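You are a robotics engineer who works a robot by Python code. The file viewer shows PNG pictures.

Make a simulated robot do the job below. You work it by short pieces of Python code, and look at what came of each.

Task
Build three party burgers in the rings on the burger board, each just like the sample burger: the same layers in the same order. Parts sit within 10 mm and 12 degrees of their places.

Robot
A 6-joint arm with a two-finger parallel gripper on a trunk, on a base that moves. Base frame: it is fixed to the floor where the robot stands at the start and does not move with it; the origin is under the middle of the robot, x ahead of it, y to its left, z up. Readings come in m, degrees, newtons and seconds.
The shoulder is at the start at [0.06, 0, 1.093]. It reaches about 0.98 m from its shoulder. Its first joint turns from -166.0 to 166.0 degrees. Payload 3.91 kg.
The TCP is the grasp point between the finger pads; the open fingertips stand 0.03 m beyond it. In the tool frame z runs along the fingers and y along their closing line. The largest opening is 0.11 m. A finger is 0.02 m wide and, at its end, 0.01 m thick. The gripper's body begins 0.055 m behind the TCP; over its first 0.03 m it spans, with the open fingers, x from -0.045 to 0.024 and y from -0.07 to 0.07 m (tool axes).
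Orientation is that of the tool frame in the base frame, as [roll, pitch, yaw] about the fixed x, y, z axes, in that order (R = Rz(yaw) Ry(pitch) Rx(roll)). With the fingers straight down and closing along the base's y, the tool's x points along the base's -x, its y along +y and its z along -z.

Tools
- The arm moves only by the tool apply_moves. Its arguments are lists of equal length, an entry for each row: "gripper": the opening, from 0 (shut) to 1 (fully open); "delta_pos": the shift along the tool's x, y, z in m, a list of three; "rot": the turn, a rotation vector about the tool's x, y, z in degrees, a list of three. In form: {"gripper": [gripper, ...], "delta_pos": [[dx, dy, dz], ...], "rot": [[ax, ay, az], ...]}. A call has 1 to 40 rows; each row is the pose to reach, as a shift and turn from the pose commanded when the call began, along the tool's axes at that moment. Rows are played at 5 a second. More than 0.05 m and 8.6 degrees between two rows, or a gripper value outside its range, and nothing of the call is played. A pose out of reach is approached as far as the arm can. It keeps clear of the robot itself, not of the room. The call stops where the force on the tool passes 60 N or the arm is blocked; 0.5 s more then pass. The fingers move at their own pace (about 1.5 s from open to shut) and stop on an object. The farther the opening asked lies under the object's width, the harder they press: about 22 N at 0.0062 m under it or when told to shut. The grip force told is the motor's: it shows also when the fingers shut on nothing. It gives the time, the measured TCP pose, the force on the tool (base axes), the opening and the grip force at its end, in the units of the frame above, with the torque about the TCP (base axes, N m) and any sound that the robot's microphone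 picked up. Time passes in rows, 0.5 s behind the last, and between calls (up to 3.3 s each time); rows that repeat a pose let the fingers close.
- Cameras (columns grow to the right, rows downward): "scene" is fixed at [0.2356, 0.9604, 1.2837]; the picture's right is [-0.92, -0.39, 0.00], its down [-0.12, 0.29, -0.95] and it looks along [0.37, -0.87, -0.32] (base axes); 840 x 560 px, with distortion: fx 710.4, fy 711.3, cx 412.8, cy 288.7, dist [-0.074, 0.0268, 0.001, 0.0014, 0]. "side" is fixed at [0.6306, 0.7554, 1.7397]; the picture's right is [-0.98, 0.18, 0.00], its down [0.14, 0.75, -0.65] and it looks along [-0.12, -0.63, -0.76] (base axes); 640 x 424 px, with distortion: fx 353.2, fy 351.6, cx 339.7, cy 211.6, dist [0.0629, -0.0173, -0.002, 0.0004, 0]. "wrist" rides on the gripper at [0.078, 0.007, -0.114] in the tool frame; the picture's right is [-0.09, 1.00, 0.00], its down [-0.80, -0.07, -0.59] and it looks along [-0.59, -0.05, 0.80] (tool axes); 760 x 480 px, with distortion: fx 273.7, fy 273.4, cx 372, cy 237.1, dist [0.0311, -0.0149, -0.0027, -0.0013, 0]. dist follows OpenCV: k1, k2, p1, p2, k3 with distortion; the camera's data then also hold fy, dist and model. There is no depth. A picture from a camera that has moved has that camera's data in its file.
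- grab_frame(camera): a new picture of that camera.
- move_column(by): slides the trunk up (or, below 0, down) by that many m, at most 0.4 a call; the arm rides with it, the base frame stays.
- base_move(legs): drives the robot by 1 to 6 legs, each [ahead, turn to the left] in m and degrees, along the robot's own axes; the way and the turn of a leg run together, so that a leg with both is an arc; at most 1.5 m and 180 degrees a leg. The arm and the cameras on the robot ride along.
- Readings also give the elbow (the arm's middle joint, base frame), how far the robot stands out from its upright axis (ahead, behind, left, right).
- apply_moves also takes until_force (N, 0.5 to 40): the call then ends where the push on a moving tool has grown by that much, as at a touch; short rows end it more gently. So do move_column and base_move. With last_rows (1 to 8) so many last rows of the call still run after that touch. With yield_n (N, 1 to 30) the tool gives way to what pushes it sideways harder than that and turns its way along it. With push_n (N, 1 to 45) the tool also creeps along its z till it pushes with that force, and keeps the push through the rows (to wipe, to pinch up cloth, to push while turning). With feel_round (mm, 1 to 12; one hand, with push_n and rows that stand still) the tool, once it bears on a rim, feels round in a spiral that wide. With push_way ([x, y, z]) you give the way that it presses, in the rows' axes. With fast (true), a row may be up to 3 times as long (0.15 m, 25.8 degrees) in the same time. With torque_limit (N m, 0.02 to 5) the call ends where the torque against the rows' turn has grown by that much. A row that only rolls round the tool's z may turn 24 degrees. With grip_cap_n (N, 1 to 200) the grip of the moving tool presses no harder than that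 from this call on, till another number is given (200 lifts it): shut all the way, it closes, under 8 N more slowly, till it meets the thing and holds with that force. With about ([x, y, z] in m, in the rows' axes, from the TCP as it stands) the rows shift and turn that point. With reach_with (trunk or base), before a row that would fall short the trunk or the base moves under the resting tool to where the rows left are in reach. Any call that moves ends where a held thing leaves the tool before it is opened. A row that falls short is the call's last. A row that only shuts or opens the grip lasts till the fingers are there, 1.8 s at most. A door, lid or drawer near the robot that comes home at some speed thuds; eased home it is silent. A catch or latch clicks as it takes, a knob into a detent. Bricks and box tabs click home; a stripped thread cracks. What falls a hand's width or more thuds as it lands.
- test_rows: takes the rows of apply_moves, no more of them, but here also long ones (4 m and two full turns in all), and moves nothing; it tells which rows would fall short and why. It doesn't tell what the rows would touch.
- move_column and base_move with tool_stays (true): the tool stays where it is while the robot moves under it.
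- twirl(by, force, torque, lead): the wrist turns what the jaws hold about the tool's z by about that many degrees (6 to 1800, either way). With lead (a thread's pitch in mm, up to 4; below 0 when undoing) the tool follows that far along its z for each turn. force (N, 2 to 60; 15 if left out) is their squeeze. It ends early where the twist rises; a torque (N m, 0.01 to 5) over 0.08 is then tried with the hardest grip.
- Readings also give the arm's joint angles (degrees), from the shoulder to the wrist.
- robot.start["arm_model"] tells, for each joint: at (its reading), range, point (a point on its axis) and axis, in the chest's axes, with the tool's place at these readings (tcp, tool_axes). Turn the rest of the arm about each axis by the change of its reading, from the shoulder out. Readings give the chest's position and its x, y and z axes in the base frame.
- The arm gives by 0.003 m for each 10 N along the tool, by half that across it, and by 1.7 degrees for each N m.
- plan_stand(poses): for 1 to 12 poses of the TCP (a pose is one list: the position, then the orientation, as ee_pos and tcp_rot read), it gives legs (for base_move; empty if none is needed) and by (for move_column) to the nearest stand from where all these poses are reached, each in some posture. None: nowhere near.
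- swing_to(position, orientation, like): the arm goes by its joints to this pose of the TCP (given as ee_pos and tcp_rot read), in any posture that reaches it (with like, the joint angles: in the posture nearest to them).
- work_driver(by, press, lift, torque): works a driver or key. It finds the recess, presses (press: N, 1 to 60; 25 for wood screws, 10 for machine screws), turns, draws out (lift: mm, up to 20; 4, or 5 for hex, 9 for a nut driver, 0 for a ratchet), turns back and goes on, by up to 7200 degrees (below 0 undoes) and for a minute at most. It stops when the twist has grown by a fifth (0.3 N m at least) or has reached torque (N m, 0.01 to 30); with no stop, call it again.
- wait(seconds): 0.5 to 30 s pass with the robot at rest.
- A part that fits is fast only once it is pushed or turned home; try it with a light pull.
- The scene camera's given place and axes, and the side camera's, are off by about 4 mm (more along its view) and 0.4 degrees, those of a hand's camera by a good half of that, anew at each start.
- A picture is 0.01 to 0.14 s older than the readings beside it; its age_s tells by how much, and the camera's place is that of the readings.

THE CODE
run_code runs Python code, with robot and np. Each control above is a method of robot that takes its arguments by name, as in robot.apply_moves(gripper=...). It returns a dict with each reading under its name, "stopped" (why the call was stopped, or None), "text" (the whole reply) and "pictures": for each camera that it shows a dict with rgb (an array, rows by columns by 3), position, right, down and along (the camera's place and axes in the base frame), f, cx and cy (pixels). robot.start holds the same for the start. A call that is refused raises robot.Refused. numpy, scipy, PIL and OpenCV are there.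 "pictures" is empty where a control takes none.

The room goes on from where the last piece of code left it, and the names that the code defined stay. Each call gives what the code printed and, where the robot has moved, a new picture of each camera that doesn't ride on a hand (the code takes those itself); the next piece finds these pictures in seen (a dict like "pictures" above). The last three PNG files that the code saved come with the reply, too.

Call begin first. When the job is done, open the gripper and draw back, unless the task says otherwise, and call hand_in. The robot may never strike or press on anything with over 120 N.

Request:
begin()

```text
The code runs in /workdir/runs/start0.
clock: 0.0
ee_pos: [0.338, -0.3391, 1.2207]
tcp_rot: [180.0, 0.0, 179.9]
force: [-0.2, 0.8, 0.6]
wrist_torque: [0.01, 0.03, 0.02]
gripper_width: 0.1099
grip_force: 0.0
joint angles: [50.6, 5.0, 0.0, 100.4, 0.0, 74.7, -50.6]
elbow: [0.1057, -0.0549, 1.4902]
trunk travel left (down, up): [-0.518, 0.092]
robot x, y, heading: [-0.0002, 0.0003, 0.1]
stands out: [0.394, 0.26, 0.263, 0.409]
chest position: [0.0009, -0.0001, 1.0935]
chest axes: [[1.0, 0.0, 0.0], [0.0, 1.0, 0.0], [0.0, 0.0, 1.0]]
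at 0 s; pictures: scene, side
```

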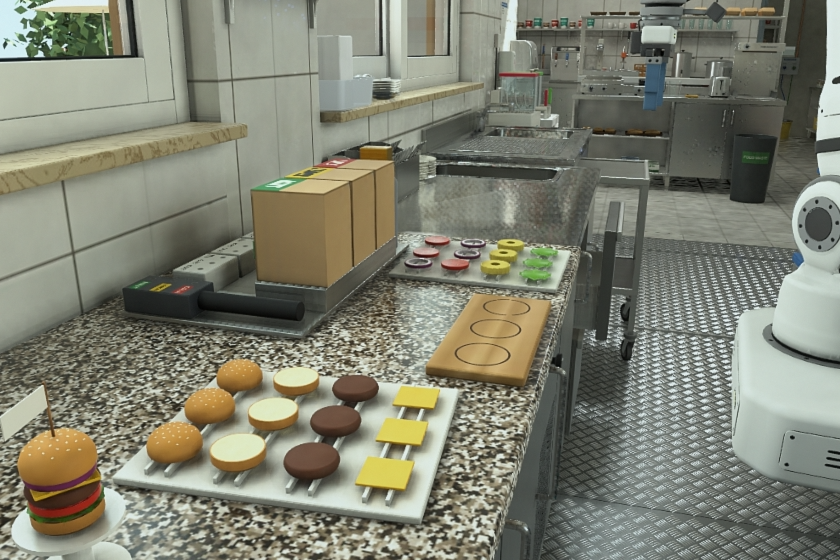

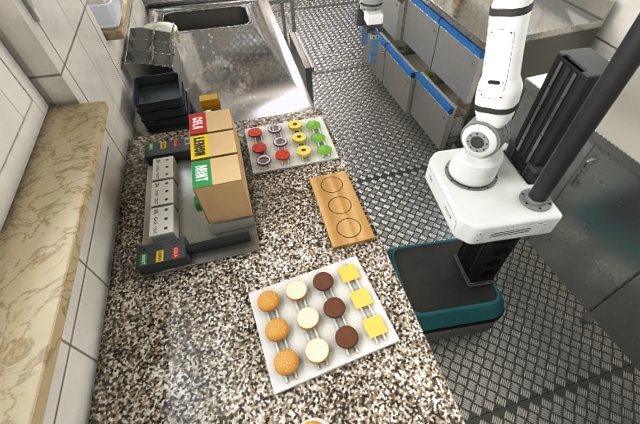

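```python
import cv2, os
from PIL import Image
s=robot.start
for k,v in s.items():
    if k!='pictures': print(k,v)
for c,p in s['pictures'].items():
    print(c,{k:(v if k!='rgb' else v.shape) for k,v in p.items()})
def save(name,img,box=None,z=1):
    im=Image.fromarray(img)
    if box: im=im.crop(box)
    if z!=1: im=im.resize((int(im.width*z),int(im.height*z)),Image.BICUBIC)
    im.save(name)
save('a.png',s['pictures']['scene']['rgb'],(0,370,160,560),5)
save('b.png',s['pictures']['scene']['rgb'],(370,220,600,400),5)
w=robot.grab_frame(camera='wrist')
print(w.keys())
save('c.png',w['pictures']['wrist']['rgb'])
print({k:(v if k!='rgb' else v.shape) for k,v in w['pictures']['wrist'].items()})
```

```text
stopped None
text clock: 0.0
ee_pos: [0.338, -0.3391, 1.2207]
tcp_rot: [180.0, 0.0, 179.9]
force: [-0.2, 0.8, 0.6]
wrist_torque: [0.01, 0.03, 0.02]
gripper_width: 0.1099
grip_force: 0.0
joint angles: [50.6, 5.0, 0.0, 100.4, 0.0, 74.7, -50.6]
elbow: [0.1057, -0.0549, 1.4902]
trunk travel left (down, up): [-0.518, 0.092]
robot x, y, heading: [-0.0002, 0.0003, 0.1]
stands out: [0.394, 0.26, 0.263, 0.409]
chest position: [0.0009, -0.0001, 1.0935]
chest axes: [[1.0, 0.0, 0.0], [0.0, 1.0, 0.0], [0.0, 0.0, 1.0]]
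clock 0.0
ee_pos [0.338, -0.3391, 1.2207]
tcp_rot [180.0, 0.0, 179.9]
force [-0.2, 0.8, 0.6]
wrist_torque [0.01, 0.03, 0.02]
gripper_width 0.1099
grip_force 0.0
joint angles [50.6, 5.0, 0.0, 100.4, 0.0, 74.7, -50.6]
elbow [0.1057, -0.0549, 1.4902]
trunk travel left (down, up) [-0.518, 0.092]
robot x, y, heading [-0.0002, 0.0003, 0.1]
stands out [0.394, 0.26, 0.263, 0.409]
chest position [0.0009, -0.0001, 1.0935]
chest axes [[1.0, 0.0, 0.0], [0.0, 1.0, 0.0], [0.0, 0.0, 1.0]]
arm_model {'at': [50.56, 4.96, 0.0, 100.38, 0.0, 74.66, -50.56], 'range': [[-164.0, 164.0], [-84.0, 118.0], [0.0, 0.0], [2.0, 147.0], [-164.0, 164.0], [-115.0, 115.0], [-172.0, 172.0]], 'point': [[0.06, 0.0, -0.1598], [0.06, 0.0, 0.0002], [0.0665, -0.008, 0.1197], [0.1058, -0.0558, 0.3954], [0.1847, -0.1517, 0.4005], [0.3388, -0.3391, 0.334], [0.3388, -0.3391, 0.264]], 'axis': [[0.0, 0.0, -1.0], [0.7723, 0.6352, 0.0], [0.0, 0.0, 0.0], [0.7723, 0.6352, 0.0], [0.6126, -0.7448, -0.2645], [0.7723, 0.6352, -0.0001], [0.0, 0.0, -1.0]], 'slides': [False, False, False, False, False, False, False], 'tcp': [0.3388, -0.3391, 0.129], 'tool_axes': [[-1.0, 0.0, 0.0], [0.0, 1.0, 0.0], [0.0, 0.0, -1.0]]}
scene {'position': array([0.2356, 0.9604, 1.2837]), 'right': array([-0.9211, -0.3893,  0.    ]), 'down': array([-0.1231,  0.2913, -0.9487]), 'along': array([ 0.3693, -0.8739, -0.3162]), 'f': 710.4, 'cx': 412.8, 'cy': 288.7, 'fy': 711.3, 'dist': array([-0.074 ,  0.0268,  0.001 ,  0.0014,  0.    ]), 'model': 'radial', 'age_s': 0.097, 'rgb': (560, 840, 3)}
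wrist {'position': array([ 0.2622, -0.3308,  1.3357]), 'right': array([8.720e-02, 9.962e-01, 1.000e-04]), 'down': array([ 0.8012, -0.0702,  0.5944]), 'along': array([ 0.5921, -0.0518, -0.8042]), 'f': 273.7, 'cx': 372.0, 'cy': 237.1, 'fy': 273.4, 'dist': array([ 0.0311, -0.0149, -0.0027, -0.0013,  0.    ]), 'model': 'radial', 'age_s': 0.064, 'rgb': (480, 760, 3)}
side {'position': array([0.6306, 0.7554, 1.7397]), 'right': array([-0.9838,  0.1793,  0.    ]), 'down': array([ 0.137 ,  0.7518, -0.645 ]), 'along': array([-0.1156, -0.6346, -0.7642]), 'f': 353.2, 'cx': 339.7, 'cy': 211.6, 'fy': 351.6, 'dist': array([ 0.0629, -0.0173, -0.002 ,  0.0004,  0.    ]), 'model': 'radial', 'age_s': 0.085, 'rgb': (424, 640, 3)}
dict_keys(['stopped', 'text', 'taken', 'pictures'])
{'position': array([ 0.2622, -0.3308,  1.3357]), 'right': array([8.720e-02, 9.962e-01, 1.000e-04]), 'down': array([ 0.8012, -0.0702,  0.5944]), 'along': array([ 0.5921, -0.0518, -0.8042]), 'f': 273.7, 'cx': 372.0, 'cy': 237.1, 'fy': 273.4, 'dist': array([ 0.0311, -0.0149, -0.0027, -0.0013,  0.    ]), 'model': 'radial', 'age_s': 0.064, 'rgb': (480, 760, 3)}
at 0 s; pictures: a.png, b.png, c.png
```

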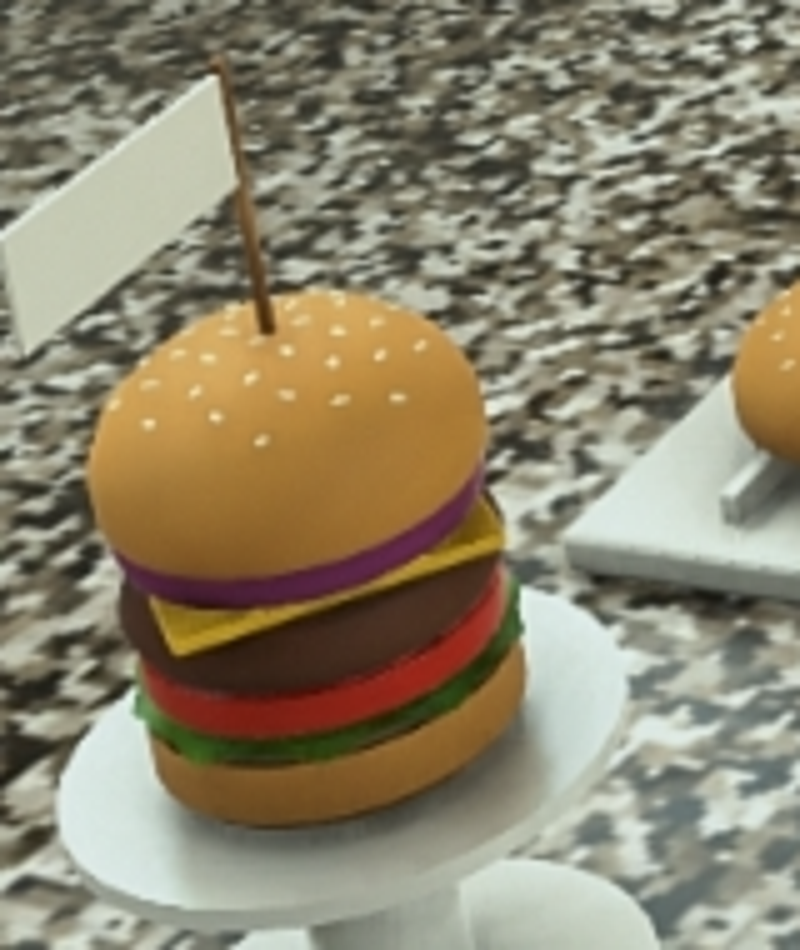

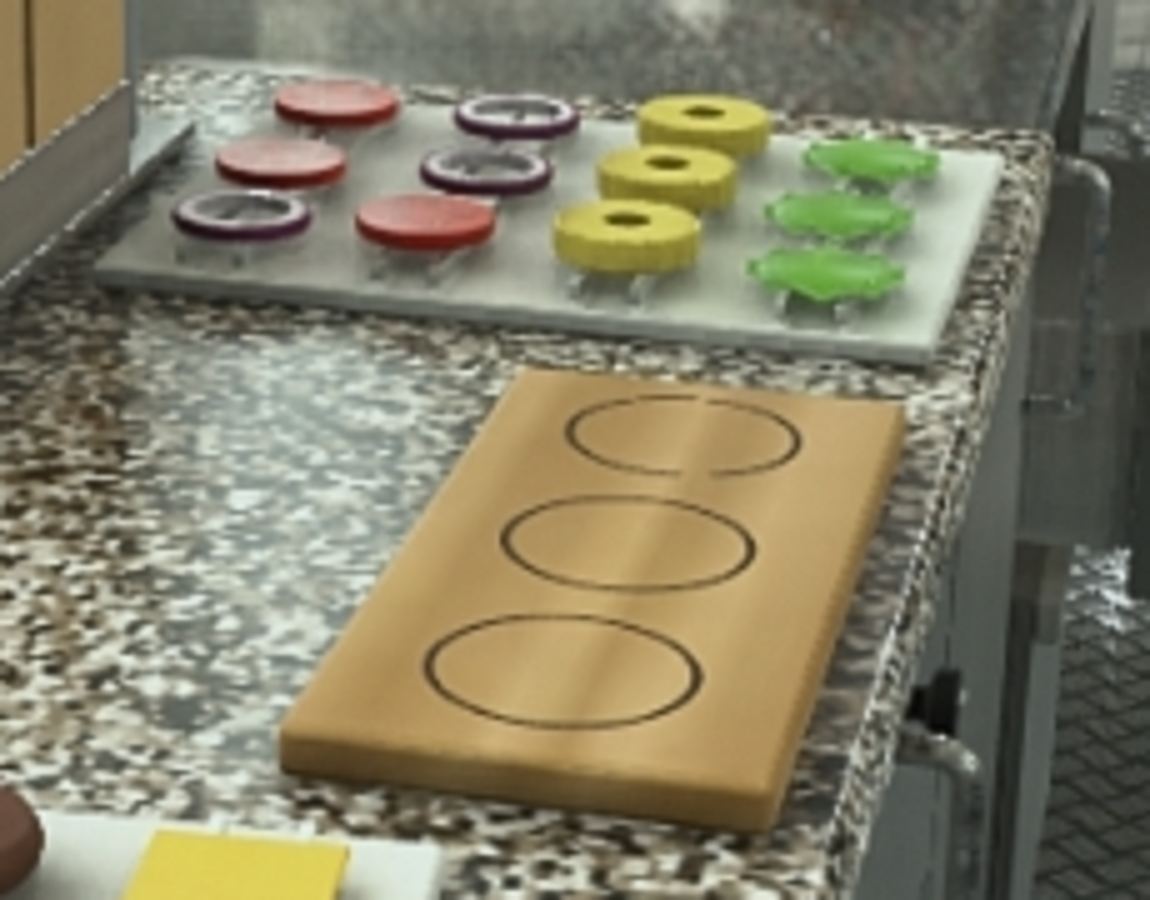

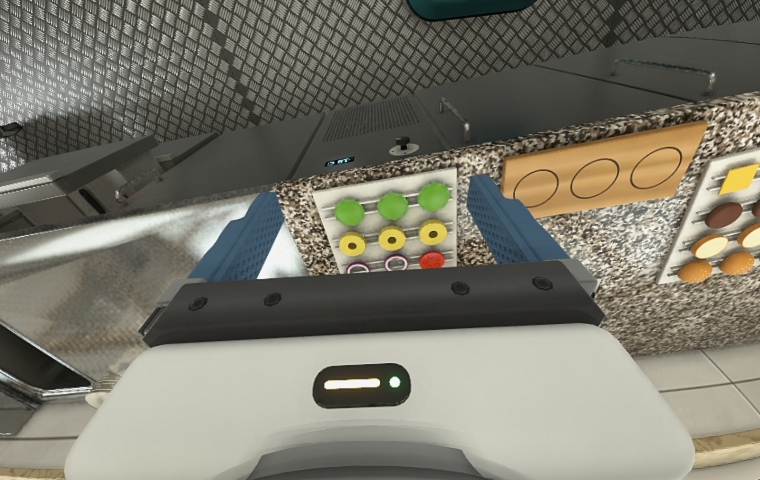

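```python
from scipy.spatial.transform import Rotation as Rot
np.set_printoptions(precision=4,suppress=True,linewidth=150)
def K(p): return np.array([[p['f'],0,p['cx']],[0,p['fy'],p['cy']],[0,0,1.]])
def Rc(p): return np.array([p['right'],p['down'],p['along']])
def ray(p,uv):
    uv=np.array(uv,float).reshape(-1,1,2)
    n=cv2.undistortPointsIter(uv,K(p),np.array(p['dist'],float),None,None,(3,50,1e-9)).reshape(-1,2)
    d=np.c_[n,np.ones(len(n))]@Rc(p)
    return d/np.linalg.norm(d,axis=1)[:,None]
def onz(p,uv,z):
    d=ray(p,uv); t=(z-p['position'][2])/d[:,2]
    o=p['position']+d*t[:,None]
    return o[0] if len(o)==1 else o
def proj(p,X):
    X=np.array(X,float).reshape(-1,3)
    c=(X-p['position'])@Rc(p).T
    uv,_=cv2.projectPoints(c,np.zeros(3),np.zeros(3),K(p),np.array(p['dist'],float))
    return uv.reshape(-1,2)
def tri(obs):
    A=np.zeros((3,3));b=np.zeros(3)
    for p,uv in obs:
        d=ray(p,uv)[0];M=np.eye(3)-np.outer(d,d);A+=M;b+=M@p['position']
    X=np.linalg.solve(A,b)
    return X,[np.round(proj(p,X)[0]-uv,1).tolist() for p,uv in obs]
S0=s['pictures']['scene'];D0=s['pictures']['side'];W0=w['pictures']['wrist']
for n,a,b,c in [('ring1',(482,353.5),(349,227.5),(656,167)),('ring2',(495.5,328.5),(340,205),(595,178)),('ring3',(506.5,307),(332,184.5),(536,188)),
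  ('cheese far',(416,397),(348,272),(740,179)),('lett near',(535,274.5),(324,150),(433,197))]:
    print(n,tri([(S0,a),(D0,b),(W0,c)]))
for n,a,b in [('cheese near',(384,473),(375,327)),('top near',(174,440),(286,361)),('top far',(239,374),(268,299)),('onion',(418,262),(263,159.5)),('tom far',(437,240),(255,132)),('box corner',(322,196),(220,187))]:
    print(n,tri([(S0,a),(D0,b)]))
print(onz(S0,(68,522),0.93),onz(S0,(68,522),0.95),onz(S0,(68,522),0.9))
save('a.png',D0['rgb'],(120,90,440,424),3)
```

```text
ring1 (array([0.4868, 0.123 , 0.8997]), [[1.8, 2.4], [0.1, -0.4], [0.3, 2.3]])
ring2 (array([0.4968, 0.0295, 0.9   ]), [[1.1, 2.0], [0.2, -0.5], [0.3, 1.9]])
ring3 (array([ 0.5067, -0.0646,  0.9003]), [[1.2, 2.0], [0.2, -0.4], [0.3, 2.0]])
cheese far (array([0.5192, 0.2764, 0.9033]), [[1.2, 1.1], [0.5, 0.0], [-0.5, 1.8]])
lett near (array([ 0.5056, -0.2424,  0.9026]), [[0.3, 1.9], [0.3, -0.7], [0.4, 1.5]])
cheese near (array([0.4863, 0.4381, 0.9074]), [[-0.4, 0.2], [0.1, -0.2]])
top near (array([0.7019, 0.4796, 0.9144]), [[-0.9, 0.4], [0.2, -0.5]])
top far (array([0.7352, 0.3219, 0.9136]), [[-0.0, -0.0], [0.0, -0.0]])
onion (array([ 0.7247, -0.2183,  0.9101]), [[-0.7, 0.4], [0.3, -0.3]])
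tom far (array([ 0.747 , -0.3755,  0.9129]), [[-0.6, 0.3], [0.2, -0.3]])
box corner (array([0.8057, 0.0329, 1.0654]), [[-15.7, 6.0], [7.2, -6.8]])
[0.6739 0.6358 0.93  ] [0.6491 0.6542 0.95  ] [0.7111 0.6083 0.9   ]
at 0 s; pictures: a.png
```

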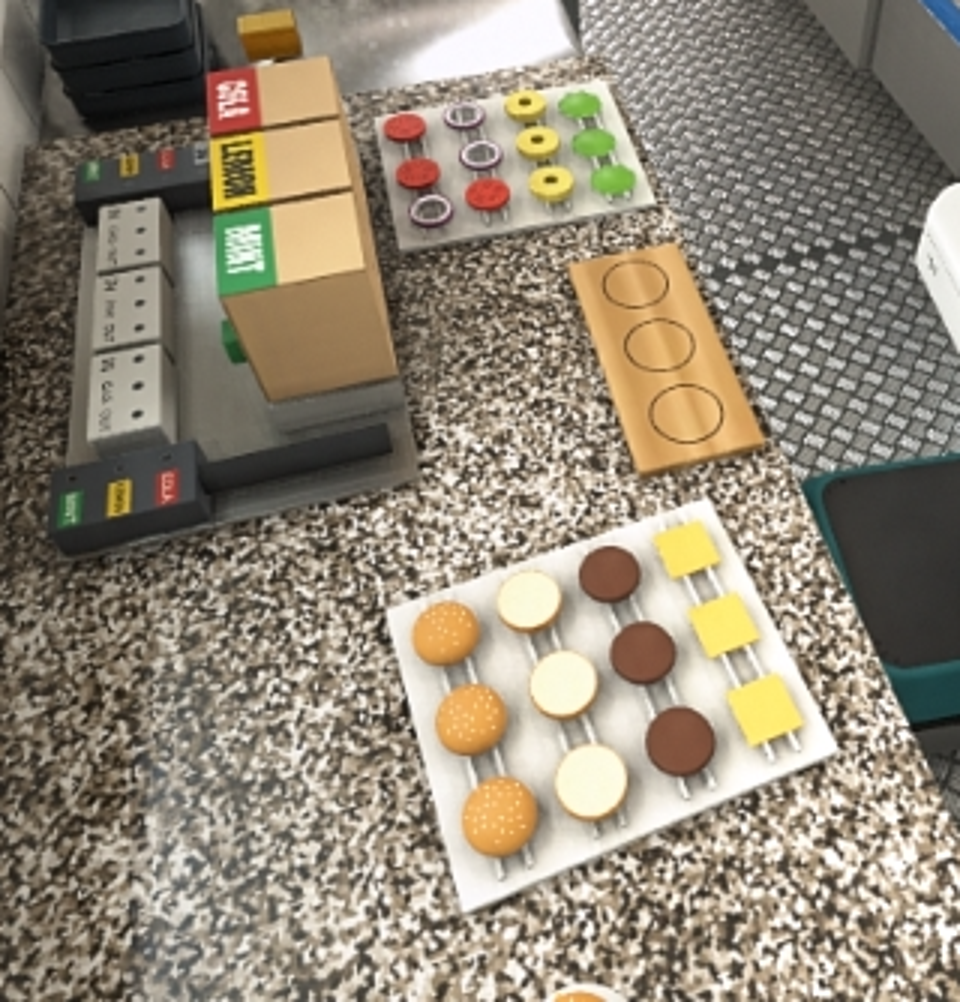

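```python
def rpy(a): return Rot.from_euler('xyz',a,degrees=True)
def Rdown(yaw=0,tilt=0):
    # yaw 0: tool x = -base x ; tilt>0 points fingers toward the camera's far side
    return Rot.from_euler('z',yaw,degrees=True)*Rot.from_euler('y',-tilt,degrees=True)*Rot.from_matrix(np.diag([-1.,1,-1]))
class St: pass
st=St(); st.r=robot.start; st.p=np.array(s['ee_pos']); st.R=rpy(s['tcp_rot']); st.g=1.0
def upd(r,sync=False):
    st.r=r
    if sync or r['stopped']:
        st.p=np.array(r['ee_pos']); st.R=rpy(r['tcp_rot'])
def brief(r=None):
    r=r or st.r
    print('t',r['clock'],'pos',r['ee_pos'],'rot',r['tcp_rot'],'F',r['force'],'w',r['gripper_width'],'gf',r['grip_force'],'stop',r['stopped'], r.get('sound',''))
def rows_to(wps,g,step,astep):
    rows=[];p0,R0=st.p,st.R;pp,RR=p0,R0
    for p,R in wps:
        p=np.array(p,float); R=RR if R is None else R
        dv=(RR.inv()*R).as_rotvec()
        n=max(1,int(np.ceil(np.linalg.norm(p-pp)/step-1e-9)),int(np.ceil(np.degrees(np.linalg.norm(dv))/astep-1e-9)))
        for i in range(1,n+1):
            pi=pp+(p-pp)*i/n; Ri=RR*Rot.from_rotvec(dv*i/n)
            rows.append((pi,Ri))
        pp,RR=p,R
    return rows
def enc(rows,g):
    return dict(gripper=[float(g)]*len(rows),delta_pos=[st.R.inv().apply(p-st.p).tolist() for p,R in rows],rot=[np.degrees((st.R.inv()*R).as_rotvec()).tolist() for p,R in rows])
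def go(p=None,R=None,g=None,step=0.03,astep=6,hold=1,via=None,v=True,**kw):
    g=st.g if g is None else g
    wps=list(via or [])+[(st.p if p is None else p,R)]
    rows=rows_to(wps,g,step,astep); rows+= [rows[-1]]*hold
    while rows:
        ch,rows=rows[:40],rows[40:]
        r=robot.apply_moves(**enc(ch,g),**kw)
        st.p,st.R=ch[-1]; st.g=g; upd(r)
        if r['stopped']: break
    if v or r['stopped']: brief(r)
    return r
def test(p,R,via=None):
    rows=[(np.array(a,float),b) for a,b in (via or [])]+[(np.array(p,float),R)]
    print(robot.test_rows(**enc(rows,st.g))['text'])
shots={}
def shot(name,cam='wrist',z=1,box=None,sv=True):
    p=robot.grab_frame(camera=cam)['pictures'][cam]; p=dict(p); p['ee']=np.array(st.r['ee_pos']); p['R']=rpy(st.r['tcp_rot'])
    shots[name]=p
    if sv: save(name+'.png',p['rgb'],box,z)
    return p
for n,a,b in [('box near corner',(322,196),(241.7,178.7)),('box far corner',(394,161),(230,109.5)),('box bottom',(325,287),(252,217))]:
    print(n,tri([(S0,a),(D0,b)]))
test([0.6,-0.3,1.08],Rdown(0))
test([0.72,0.48,0.93],Rdown(0))
test([0.75,-0.38,0.93],Rdown(0))
r=go([0.62,-0.31,1.06],Rdown(0),via=[([0.5,-0.32,1.2],Rdown(0))])
print(r['text'])
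shot('R1',z=2)
```

```text
box near corner (array([0.7651, 0.0521, 1.0818]), [[0.7, -0.3], [-0.3, 0.3]])
box far corner (array([ 0.7948, -0.2661,  1.0878]), [[-1.1, 0.6], [0.5, -0.5]])
box bottom (array([0.7626, 0.0651, 0.942 ]), [[-1.7, 0.8], [0.6, -0.8]])
every row is in reach
would fall short: row 1 (row 1: the arm is stretched; short by 0.055 m and 0.0 degrees; no clear posture reaches the last pose from here; it does with the base 0.2 m ahead and 0.0 to the left; it does with the tool turned by [21.0, -21.0, 0.0] degrees about the base axes; with reach_with the robot looks for a place from which the rows are in reach)
would fall short: row 1 (row 1: the arm is stretched; short by 0.021 m and 0.0 degrees; no clear posture reaches the last pose from here; it does with the base 0.1 m ahead and 0.0 to the left; it does with the tool turned by [0.0, -30.0, 0.0] degrees about the base axes; with reach_with the robot looks for a place from which the rows are in reach)
t 3.3 pos [0.6205, -0.3087, 1.0603] rot [180.0, 0.0, 179.9] F [-0.6, 0.5, -0.8] w 0.1099 gf 0.0 stop None 
clock: 3.3
ee_pos: [0.6205, -0.3087, 1.0603]
tcp_rot: [180.0, 0.0, 179.9]
force: [-0.6, 0.5, -0.8]
wrist_torque: [-0.02, 0.01, -0.01]
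gripper_width: 0.1099
grip_force: 0.0
joint angles: [28.9, 39.7, 0.0, 73.6, 0.0, 66.7, -28.9]
elbow: [0.3098, -0.137, 1.3773]
joints allow a turn about the tool's z of: [200.0, -140.0]
trunk travel left (down, up): [-0.518, 0.092]
robot x, y, heading: [-0.0002, 0.0003, 0.1]
stands out: [0.674, 0.26, 0.263, 0.38]
chest position: [0.0012, -0.0002, 1.0935]
chest axes: [[1.0, 0.0, -0.0003], [0.0, 1.0, 0.0001], [0.0003, -0.0001, 1.0]]
at 3 s; pictures: scene, side, R1.png
```

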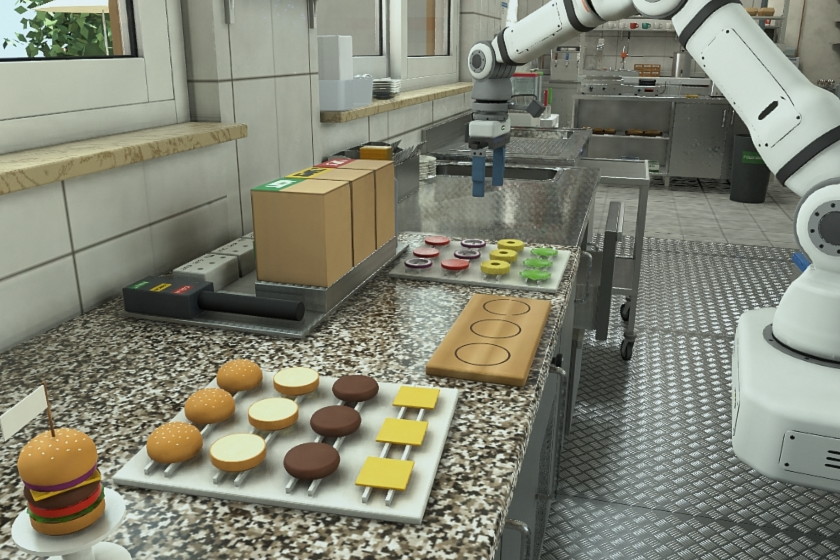

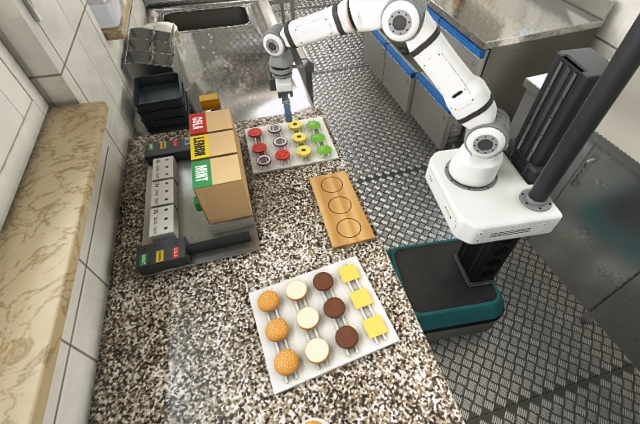

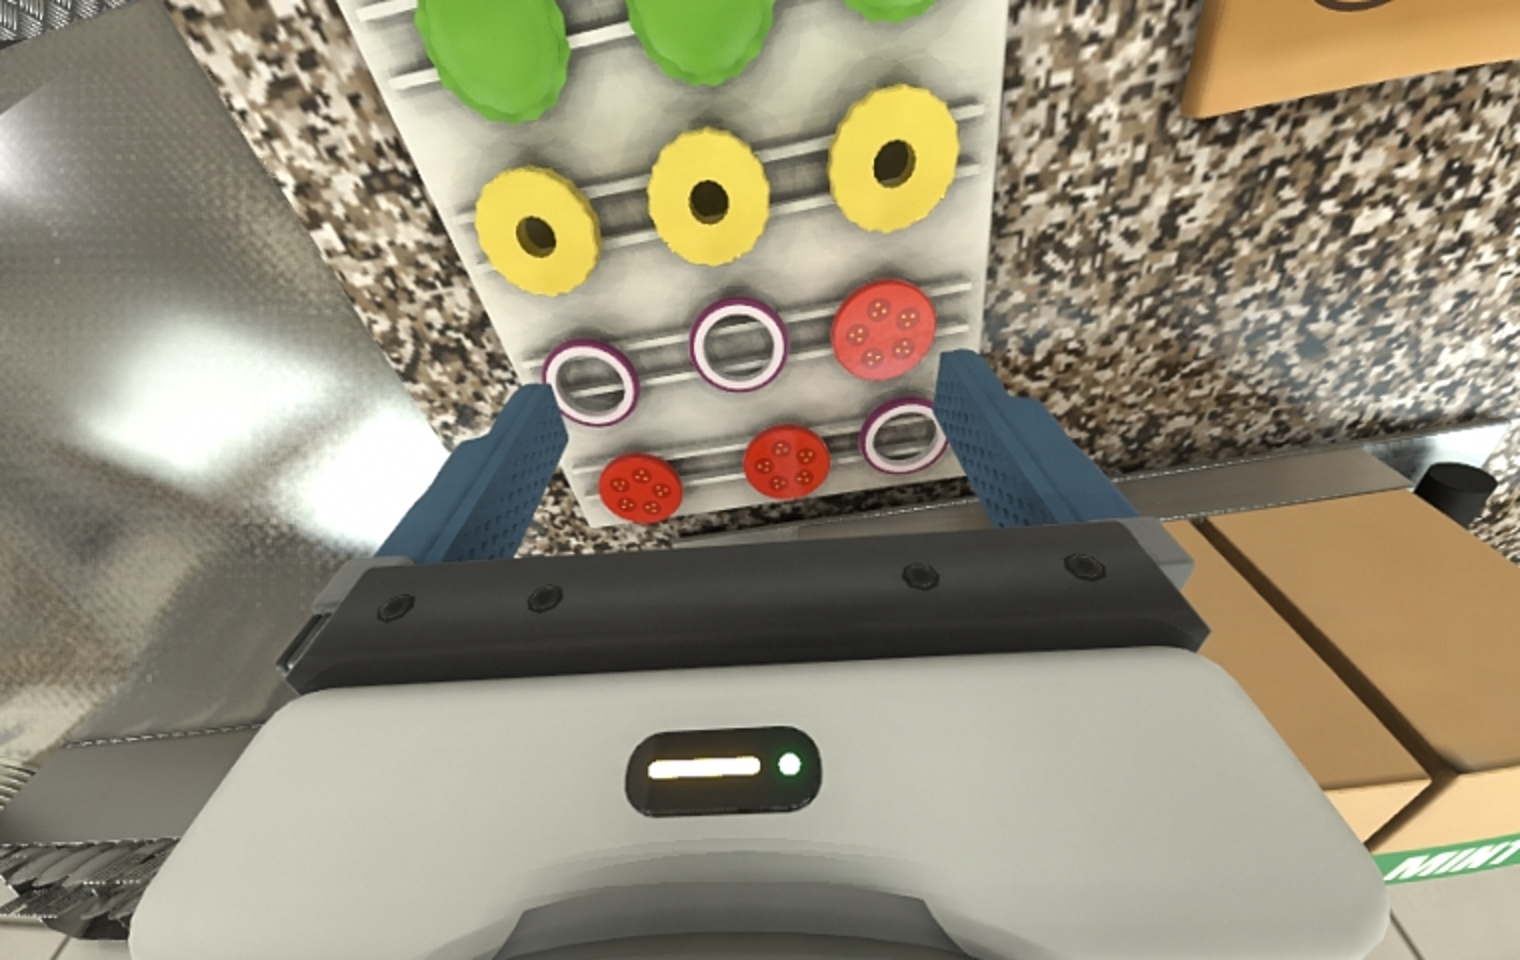

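```python
print('counter edge', onz(S0,[(505,520),(560,320),(582,250)],0.885))
print('counter edge side', onz(D0,[(455,410),(385,250),(330,130)],0.885))
print('base front',tri([(D0,(391,250)),(W0,(412,12))]))
print(onz(W0,[(430,19),(520,10)],0.3), onz(D0,[(391,250)],0.3))
print('chest', tri([(S0,(741,312)),(D0,(432,155))]))
print('handle',tri([(S0,(563,368)),(W0,(445,101))]))
r=go([0.42,0.0,1.15],Rdown(0),via=[([0.5,-0.25,1.15],Rdown(0))])
shot('M1',z=2)
```

```text
counter edge [[ 0.3683  0.433   0.885 ]
 [ 0.4278 -0.0886  0.885 ]
 [ 0.4707 -0.5221  0.885 ]]
counter edge side [[ 0.3606  0.6326  0.885 ]
 [ 0.3985  0.213   0.885 ]
 [ 0.4634 -0.3743  0.885 ]]
base front (array([ 0.2097, -0.1976,  0.2373]), [[-3.5, -0.3], [2.0, -7.5]])
[[ 0.2489 -0.1583  0.3   ]
 [ 0.2521  0.0997  0.3   ]] [ 0.2109 -0.153   0.3   ]
chest (array([ 0.1631, -0.0968,  0.938 ]), [[4.9, -3.0], [-1.9, 1.6]])
handle (array([ 0.4086, -0.196 ,  0.7501]), [[15.4, 5.1], [0.6, 15.6]])
t 6.9 pos [0.421, -0.002, 1.1512] rot [-179.9, 0.0, 179.9] F [-0.2, -0.5, -0.3] w 0.1099 gf 0.0 stop None
at 7 s; pictures: scene, side, M1.png
```

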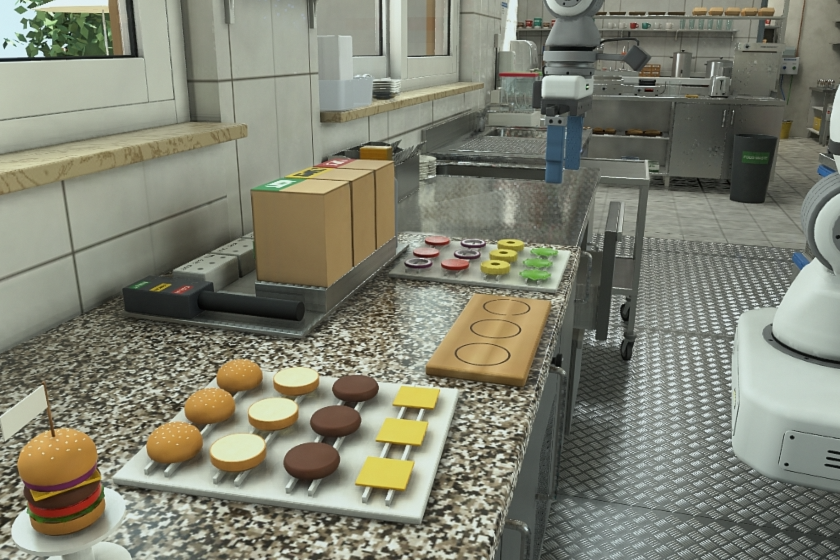

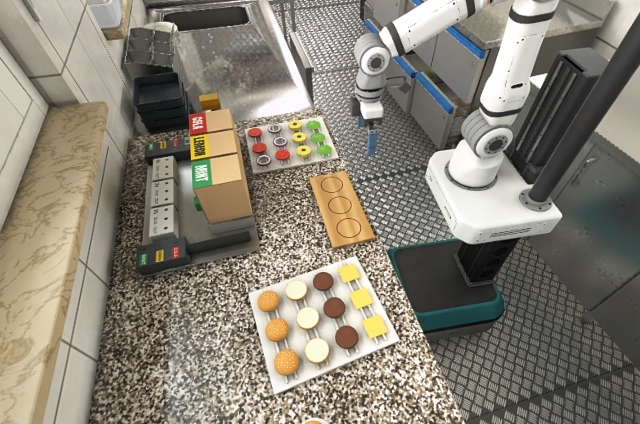

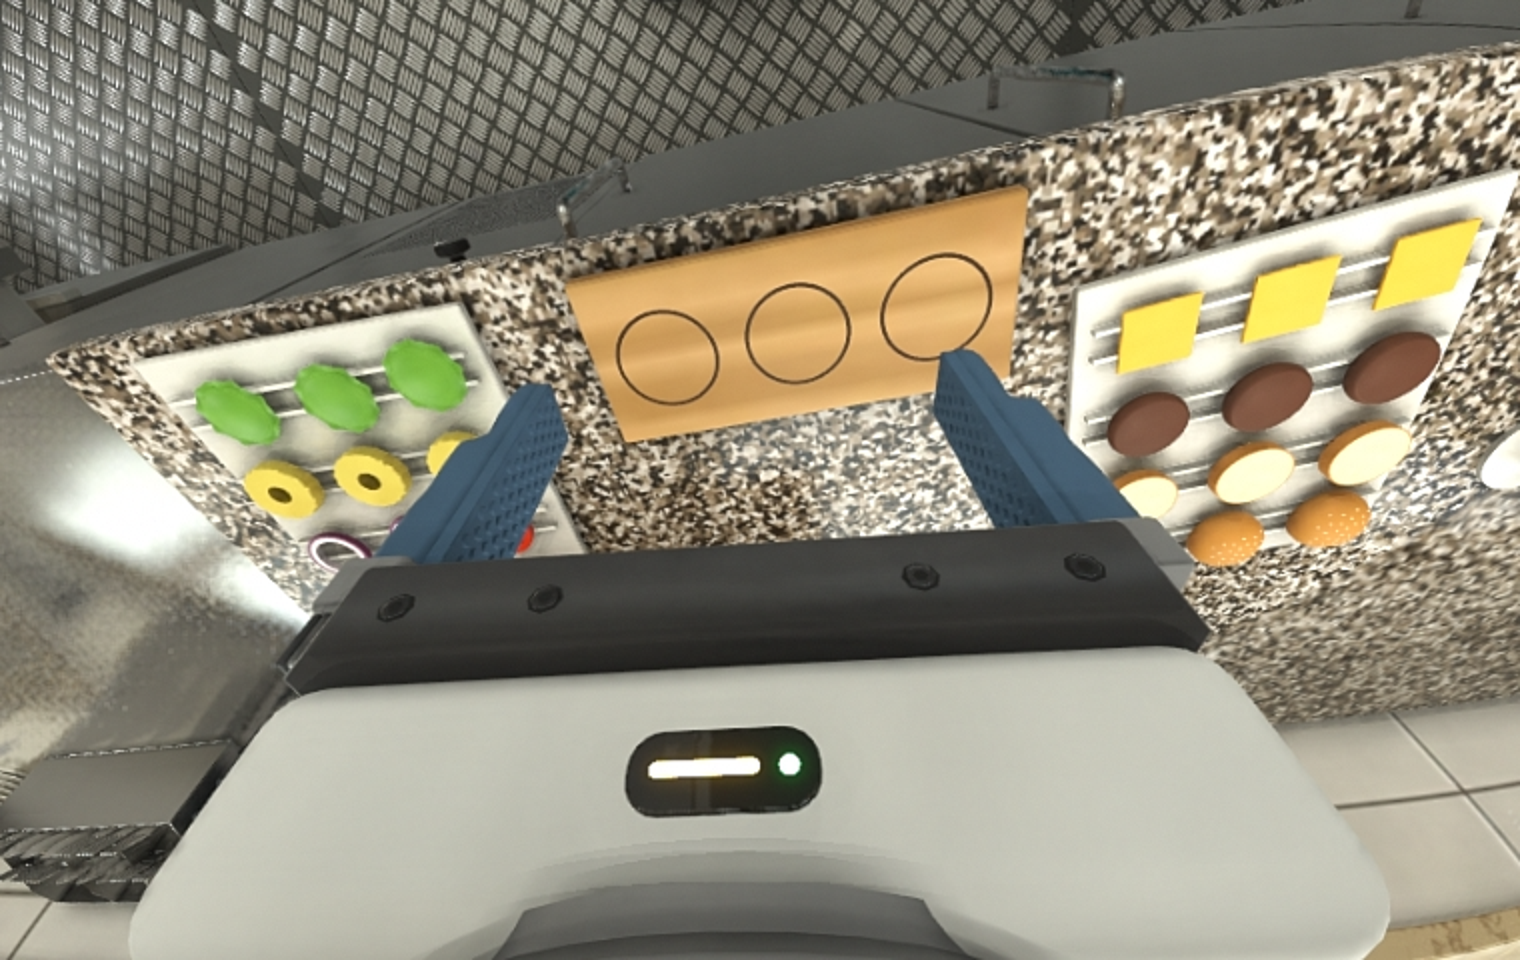

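```python
r=robot.base_move(legs=[[0.09,0]]); upd(r,True); print(r['text'])
for p in [(0.70,0.48,0.93),(0.70,0.48,1.02),(0.75,-0.378,0.93),(0.75,-0.378,1.02),(0.487,0.123,0.93),(0.5,0.03,0.93)]:
    test(p,Rdown(0))
```

```text
clock: 8.3
ee_pos: [0.5122, -0.0011, 1.1514]
tcp_rot: [180.0, 0.0, 179.9]
force: [1.1, -0.7, -0.3]
wrist_torque: [0.0, 0.03, -0.02]
gripper_width: 0.1099
grip_force: 0.2
joint angles: [0.2, -3.2, 0.0, 120.9, 0.0, 62.3, -0.2]
elbow: [0.1662, 0.0013, 1.497]
trunk travel left (down, up): [-0.518, 0.092]
robot x, y, heading: [0.0899, 0.0015, -0.0]
stands out: [0.466, 0.26, 0.263, 0.263]
chest position: [0.0927, 0.0, 1.0932]
chest axes: [[1.0, 0.0, -0.0006], [0.0, 1.0, 0.0], [0.0006, 0.0, 1.0]]
every row is in reach
every row is in reach
every row is in reach
every row is in reach
every row is in reach
every row is in reach
at 8 s; pictures: scene, side
```

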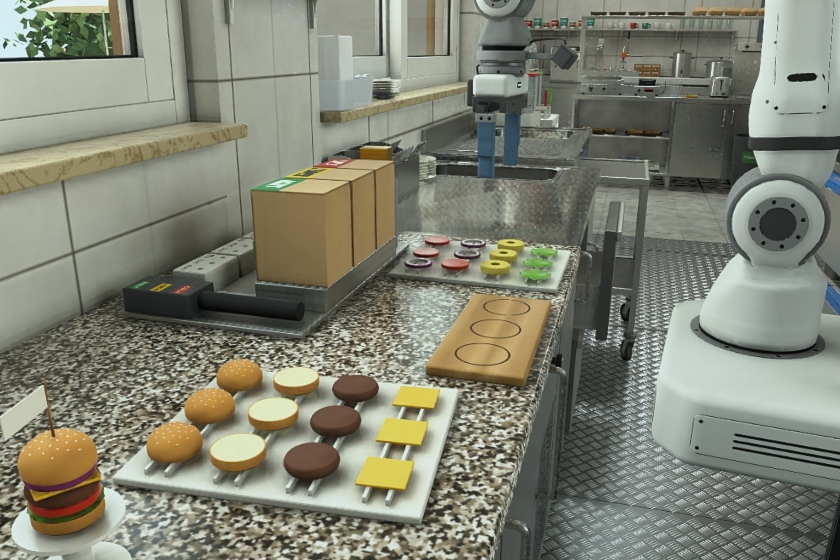

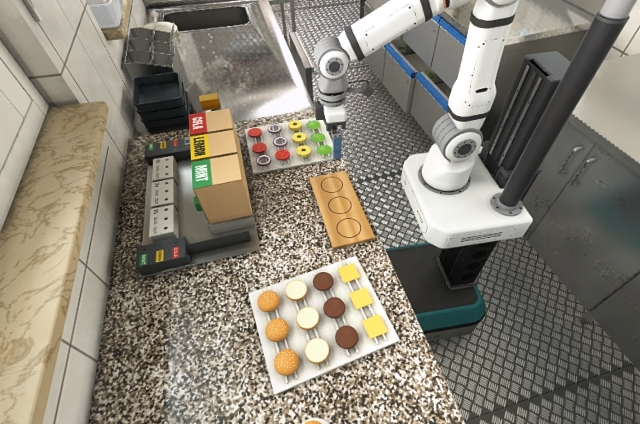

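```python
r=go([0.57,0.37,1.10],Rdown(10)); shot('L1',z=2)
r=go([0.58,0.46,1.12],Rdown(50,25)); shot('S1',z=2)
```

```text
t 11.7 pos [0.568, 0.3696, 1.0993] rot [180.0, 0.2, -170.0] F [0.1, -0.3, -0.5] w 0.1099 gf 0.0 stop None 
t 13.7 pos [0.5778, 0.4607, 1.1192] rot [-180.0, 24.8, -129.6] F [-0.7, 0.6, 0.4] w 0.1099 gf 0.0 stop None
at 14 s; pictures: scene, side, L1.png, S1.png
```

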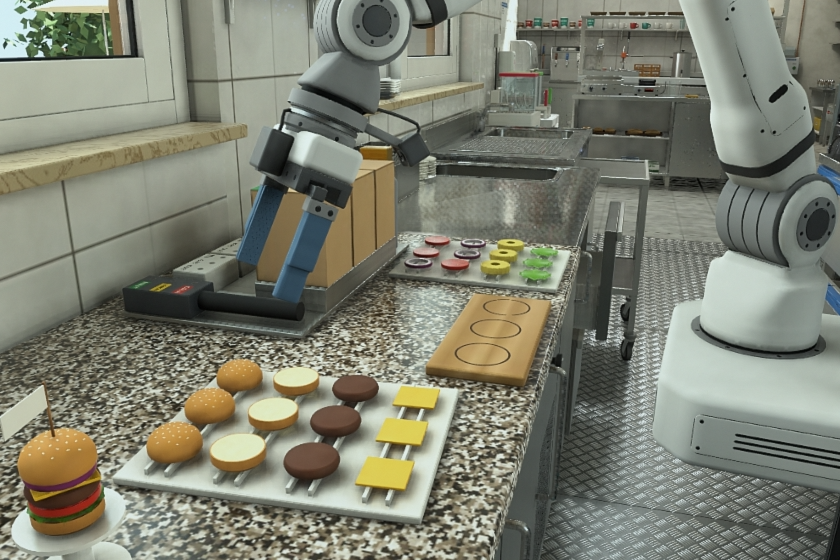

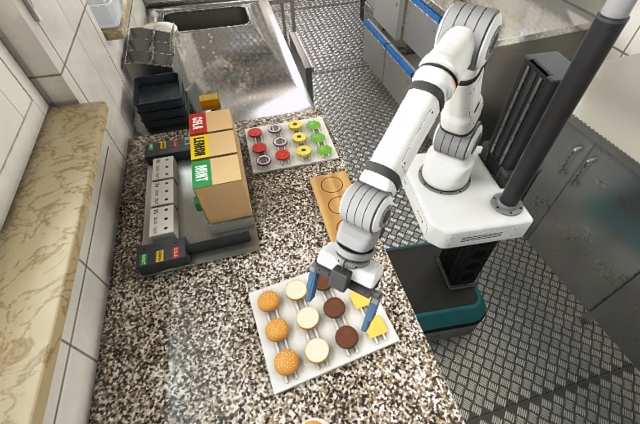

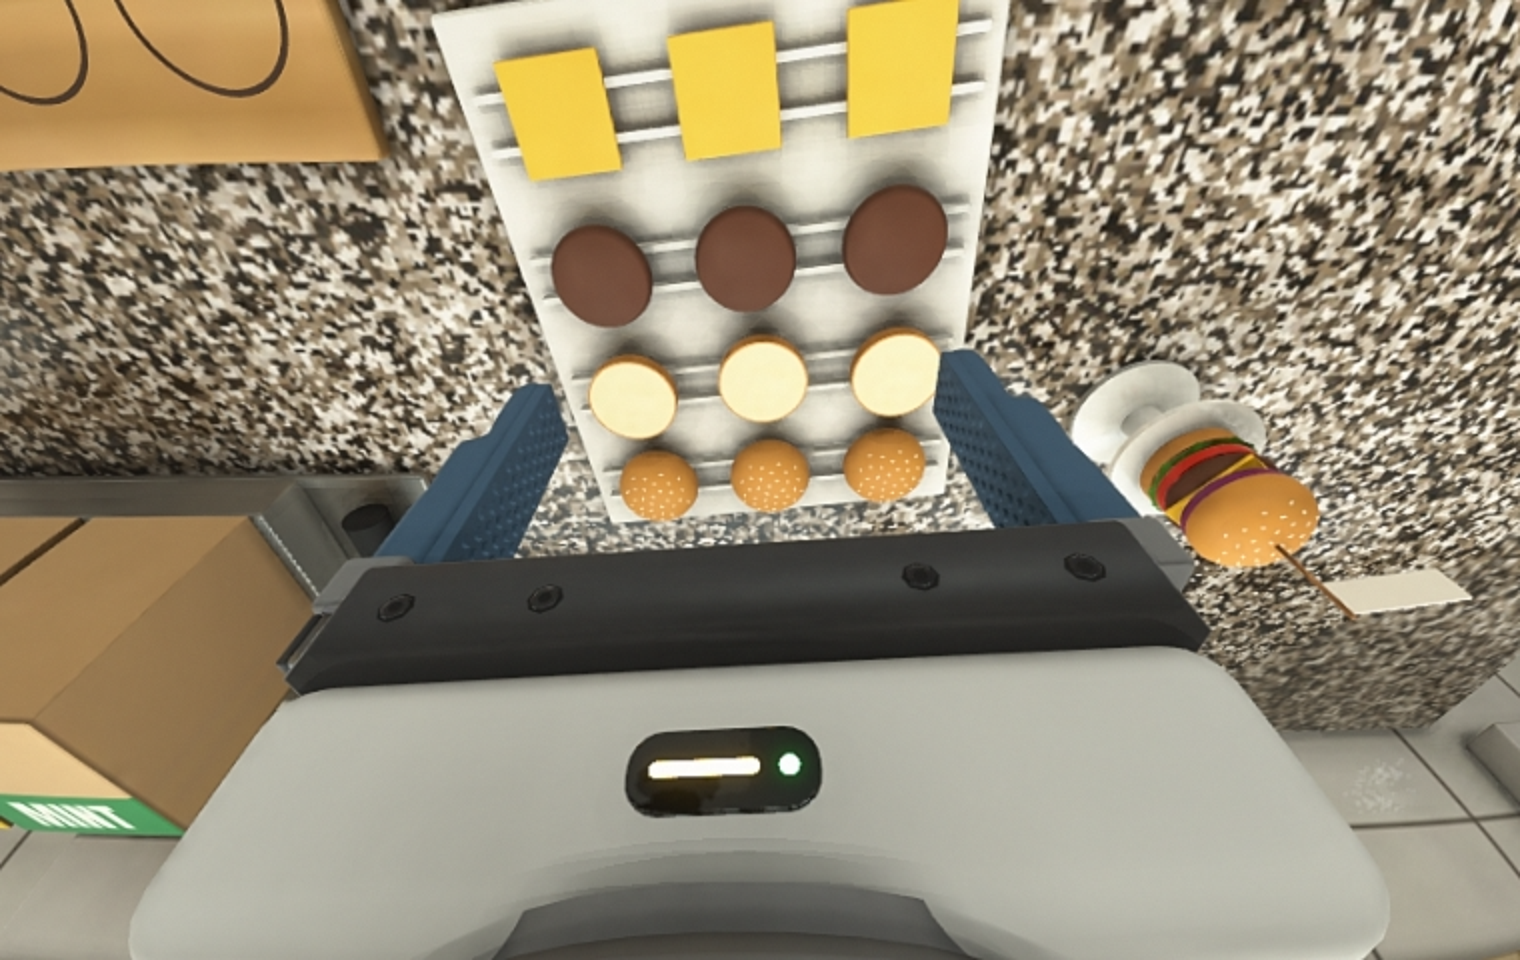

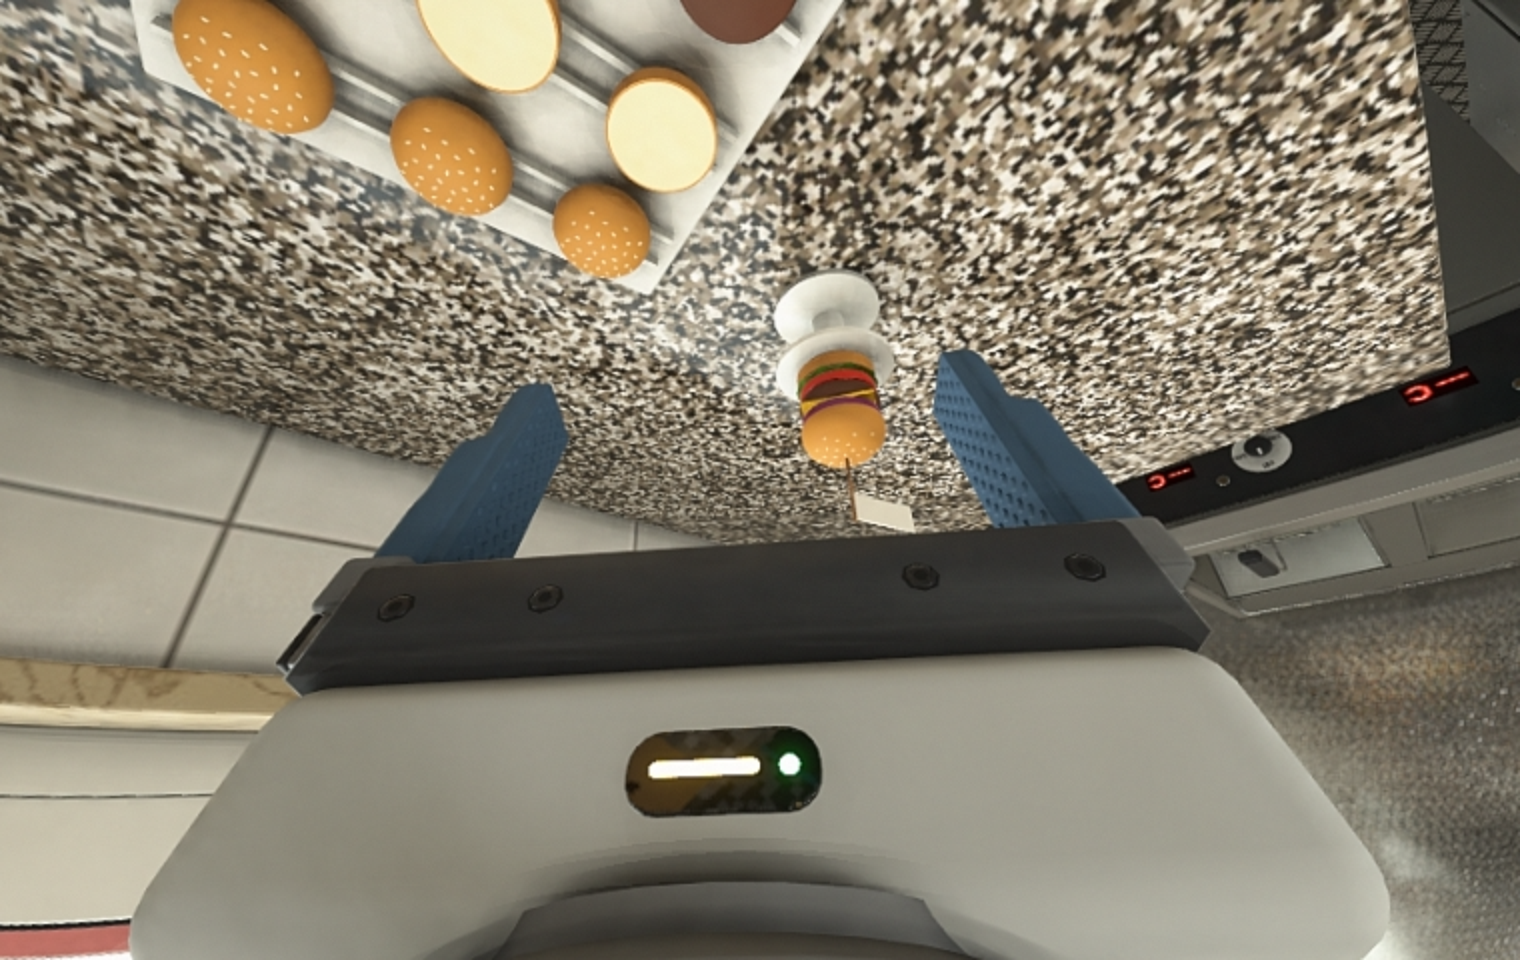

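```python
L1,S1=shots['L1'],shots['S1']
print('pick top',tri([(S0,(43.6,382)),(L1,(677.5,308.5)),(S1,(427.5,260))]))
print('pick base',tri([(S0,(53.4,436.4)),(L1,(638.5,272.5)),(S1,(423.5,229.5))]))
print('cheese corner',tri([(S0,(100.5,478)),(L1,(628,227.5))]))
test([0.595,0.545,1.01],Rdown(50,45))
```

```text
pick top (array([0.6602, 0.6432, 1.0591]), [[1.0, 1.3], [-0.0, -0.5], [-0.4, 1.2]])
pick base (array([0.66  , 0.6437, 1.0149]), [[0.9, 0.9], [0.8, -0.0], [-0.6, 0.5]])
cheese corner (array([0.6282, 0.6352, 0.9831]), [[0.1, 0.0], [-0.0, 0.1]])
would fall short: row 1 (row 1: the arm can't take that pose from this posture; short by 0.005 m and 1.0 degrees; another posture of the arm reaches the last pose; with reach_with the robot looks for a place from which the rows are in reach)
at 14 s; pictures: scene, side
```

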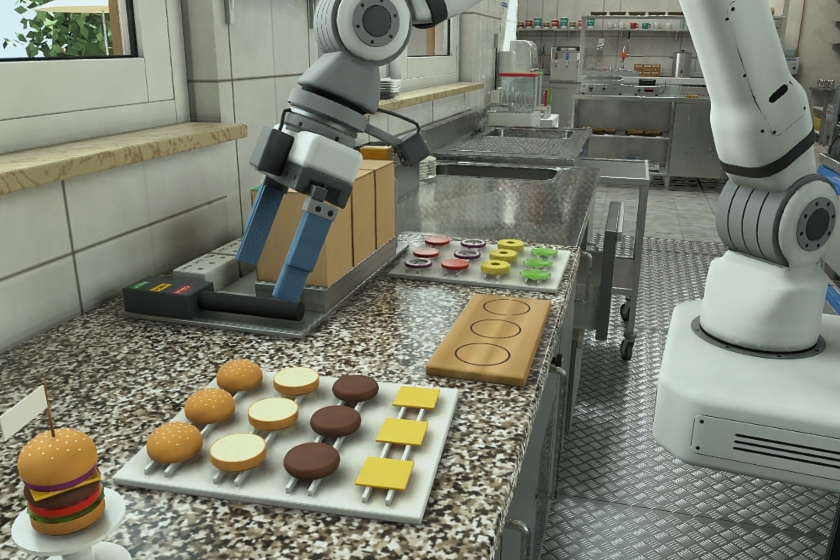

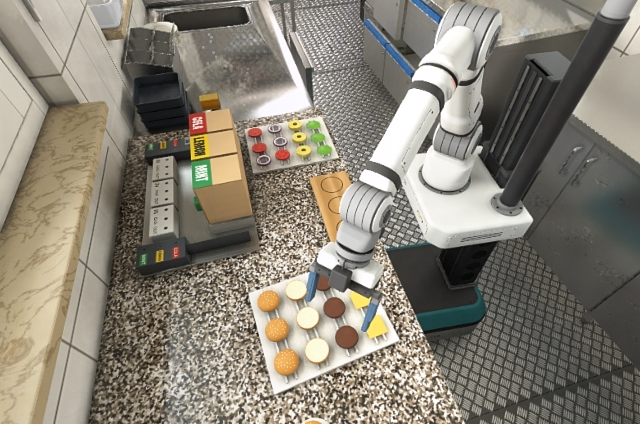

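```python
print(st.r['joint angles'])
test([0.60,0.572,0.975],Rdown(50,35))
test([0.60,0.572,0.975],Rdown(50,38))
```

```text
[-46.6, 23.9, 0.0, 93.7, 2.5, 37.6, -5.4]
every row is in reach
every row is in reach
at 14 s; pictures: scene, side
```

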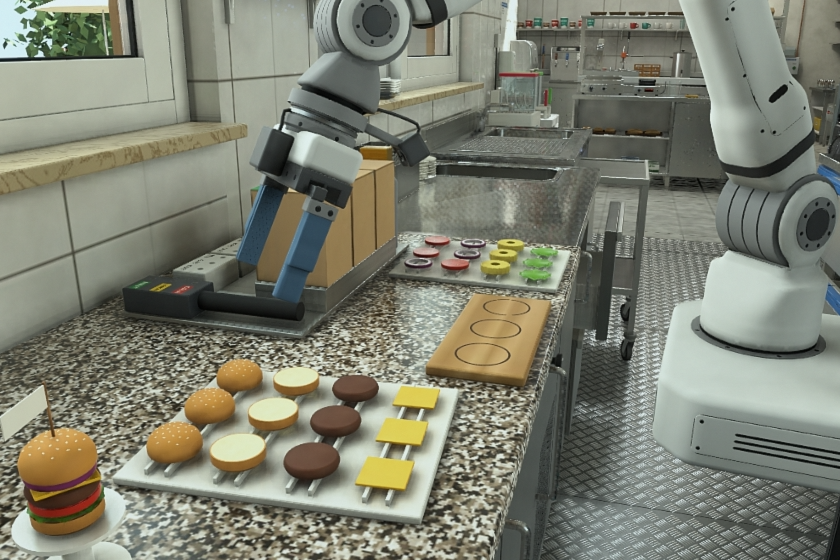

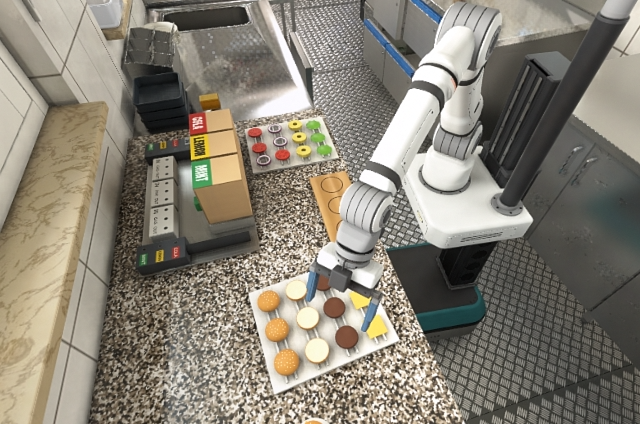

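```python
r=go([0.603,0.575,1.005],Rdown(50,38),via=[([0.58,0.52,1.06],Rdown(50,35))],step=0.02,hold=2); print(r['joint angles'])
p=shot('S2',z=2)
u,v=proj(p,[0.66,0.6435,0.98])[0]
save('a.png',p['rgb'][::-1,::-1],(int(760-u-70),int(480-v-60),int(760-u+70),int(480-v+70)),7)
```

```text
t 16.4 pos [0.5996, 0.5746, 1.0057] rot [-180.0, 37.7, -129.9] F [0.1, -0.3, 0.4] w 0.1099 gf 0.1 stop None 
[-52.4, 41.2, 0.0, 87.4, -6.3, 13.7, 7.9]
at 16 s; pictures: scene, side, S2.png, a.png
```

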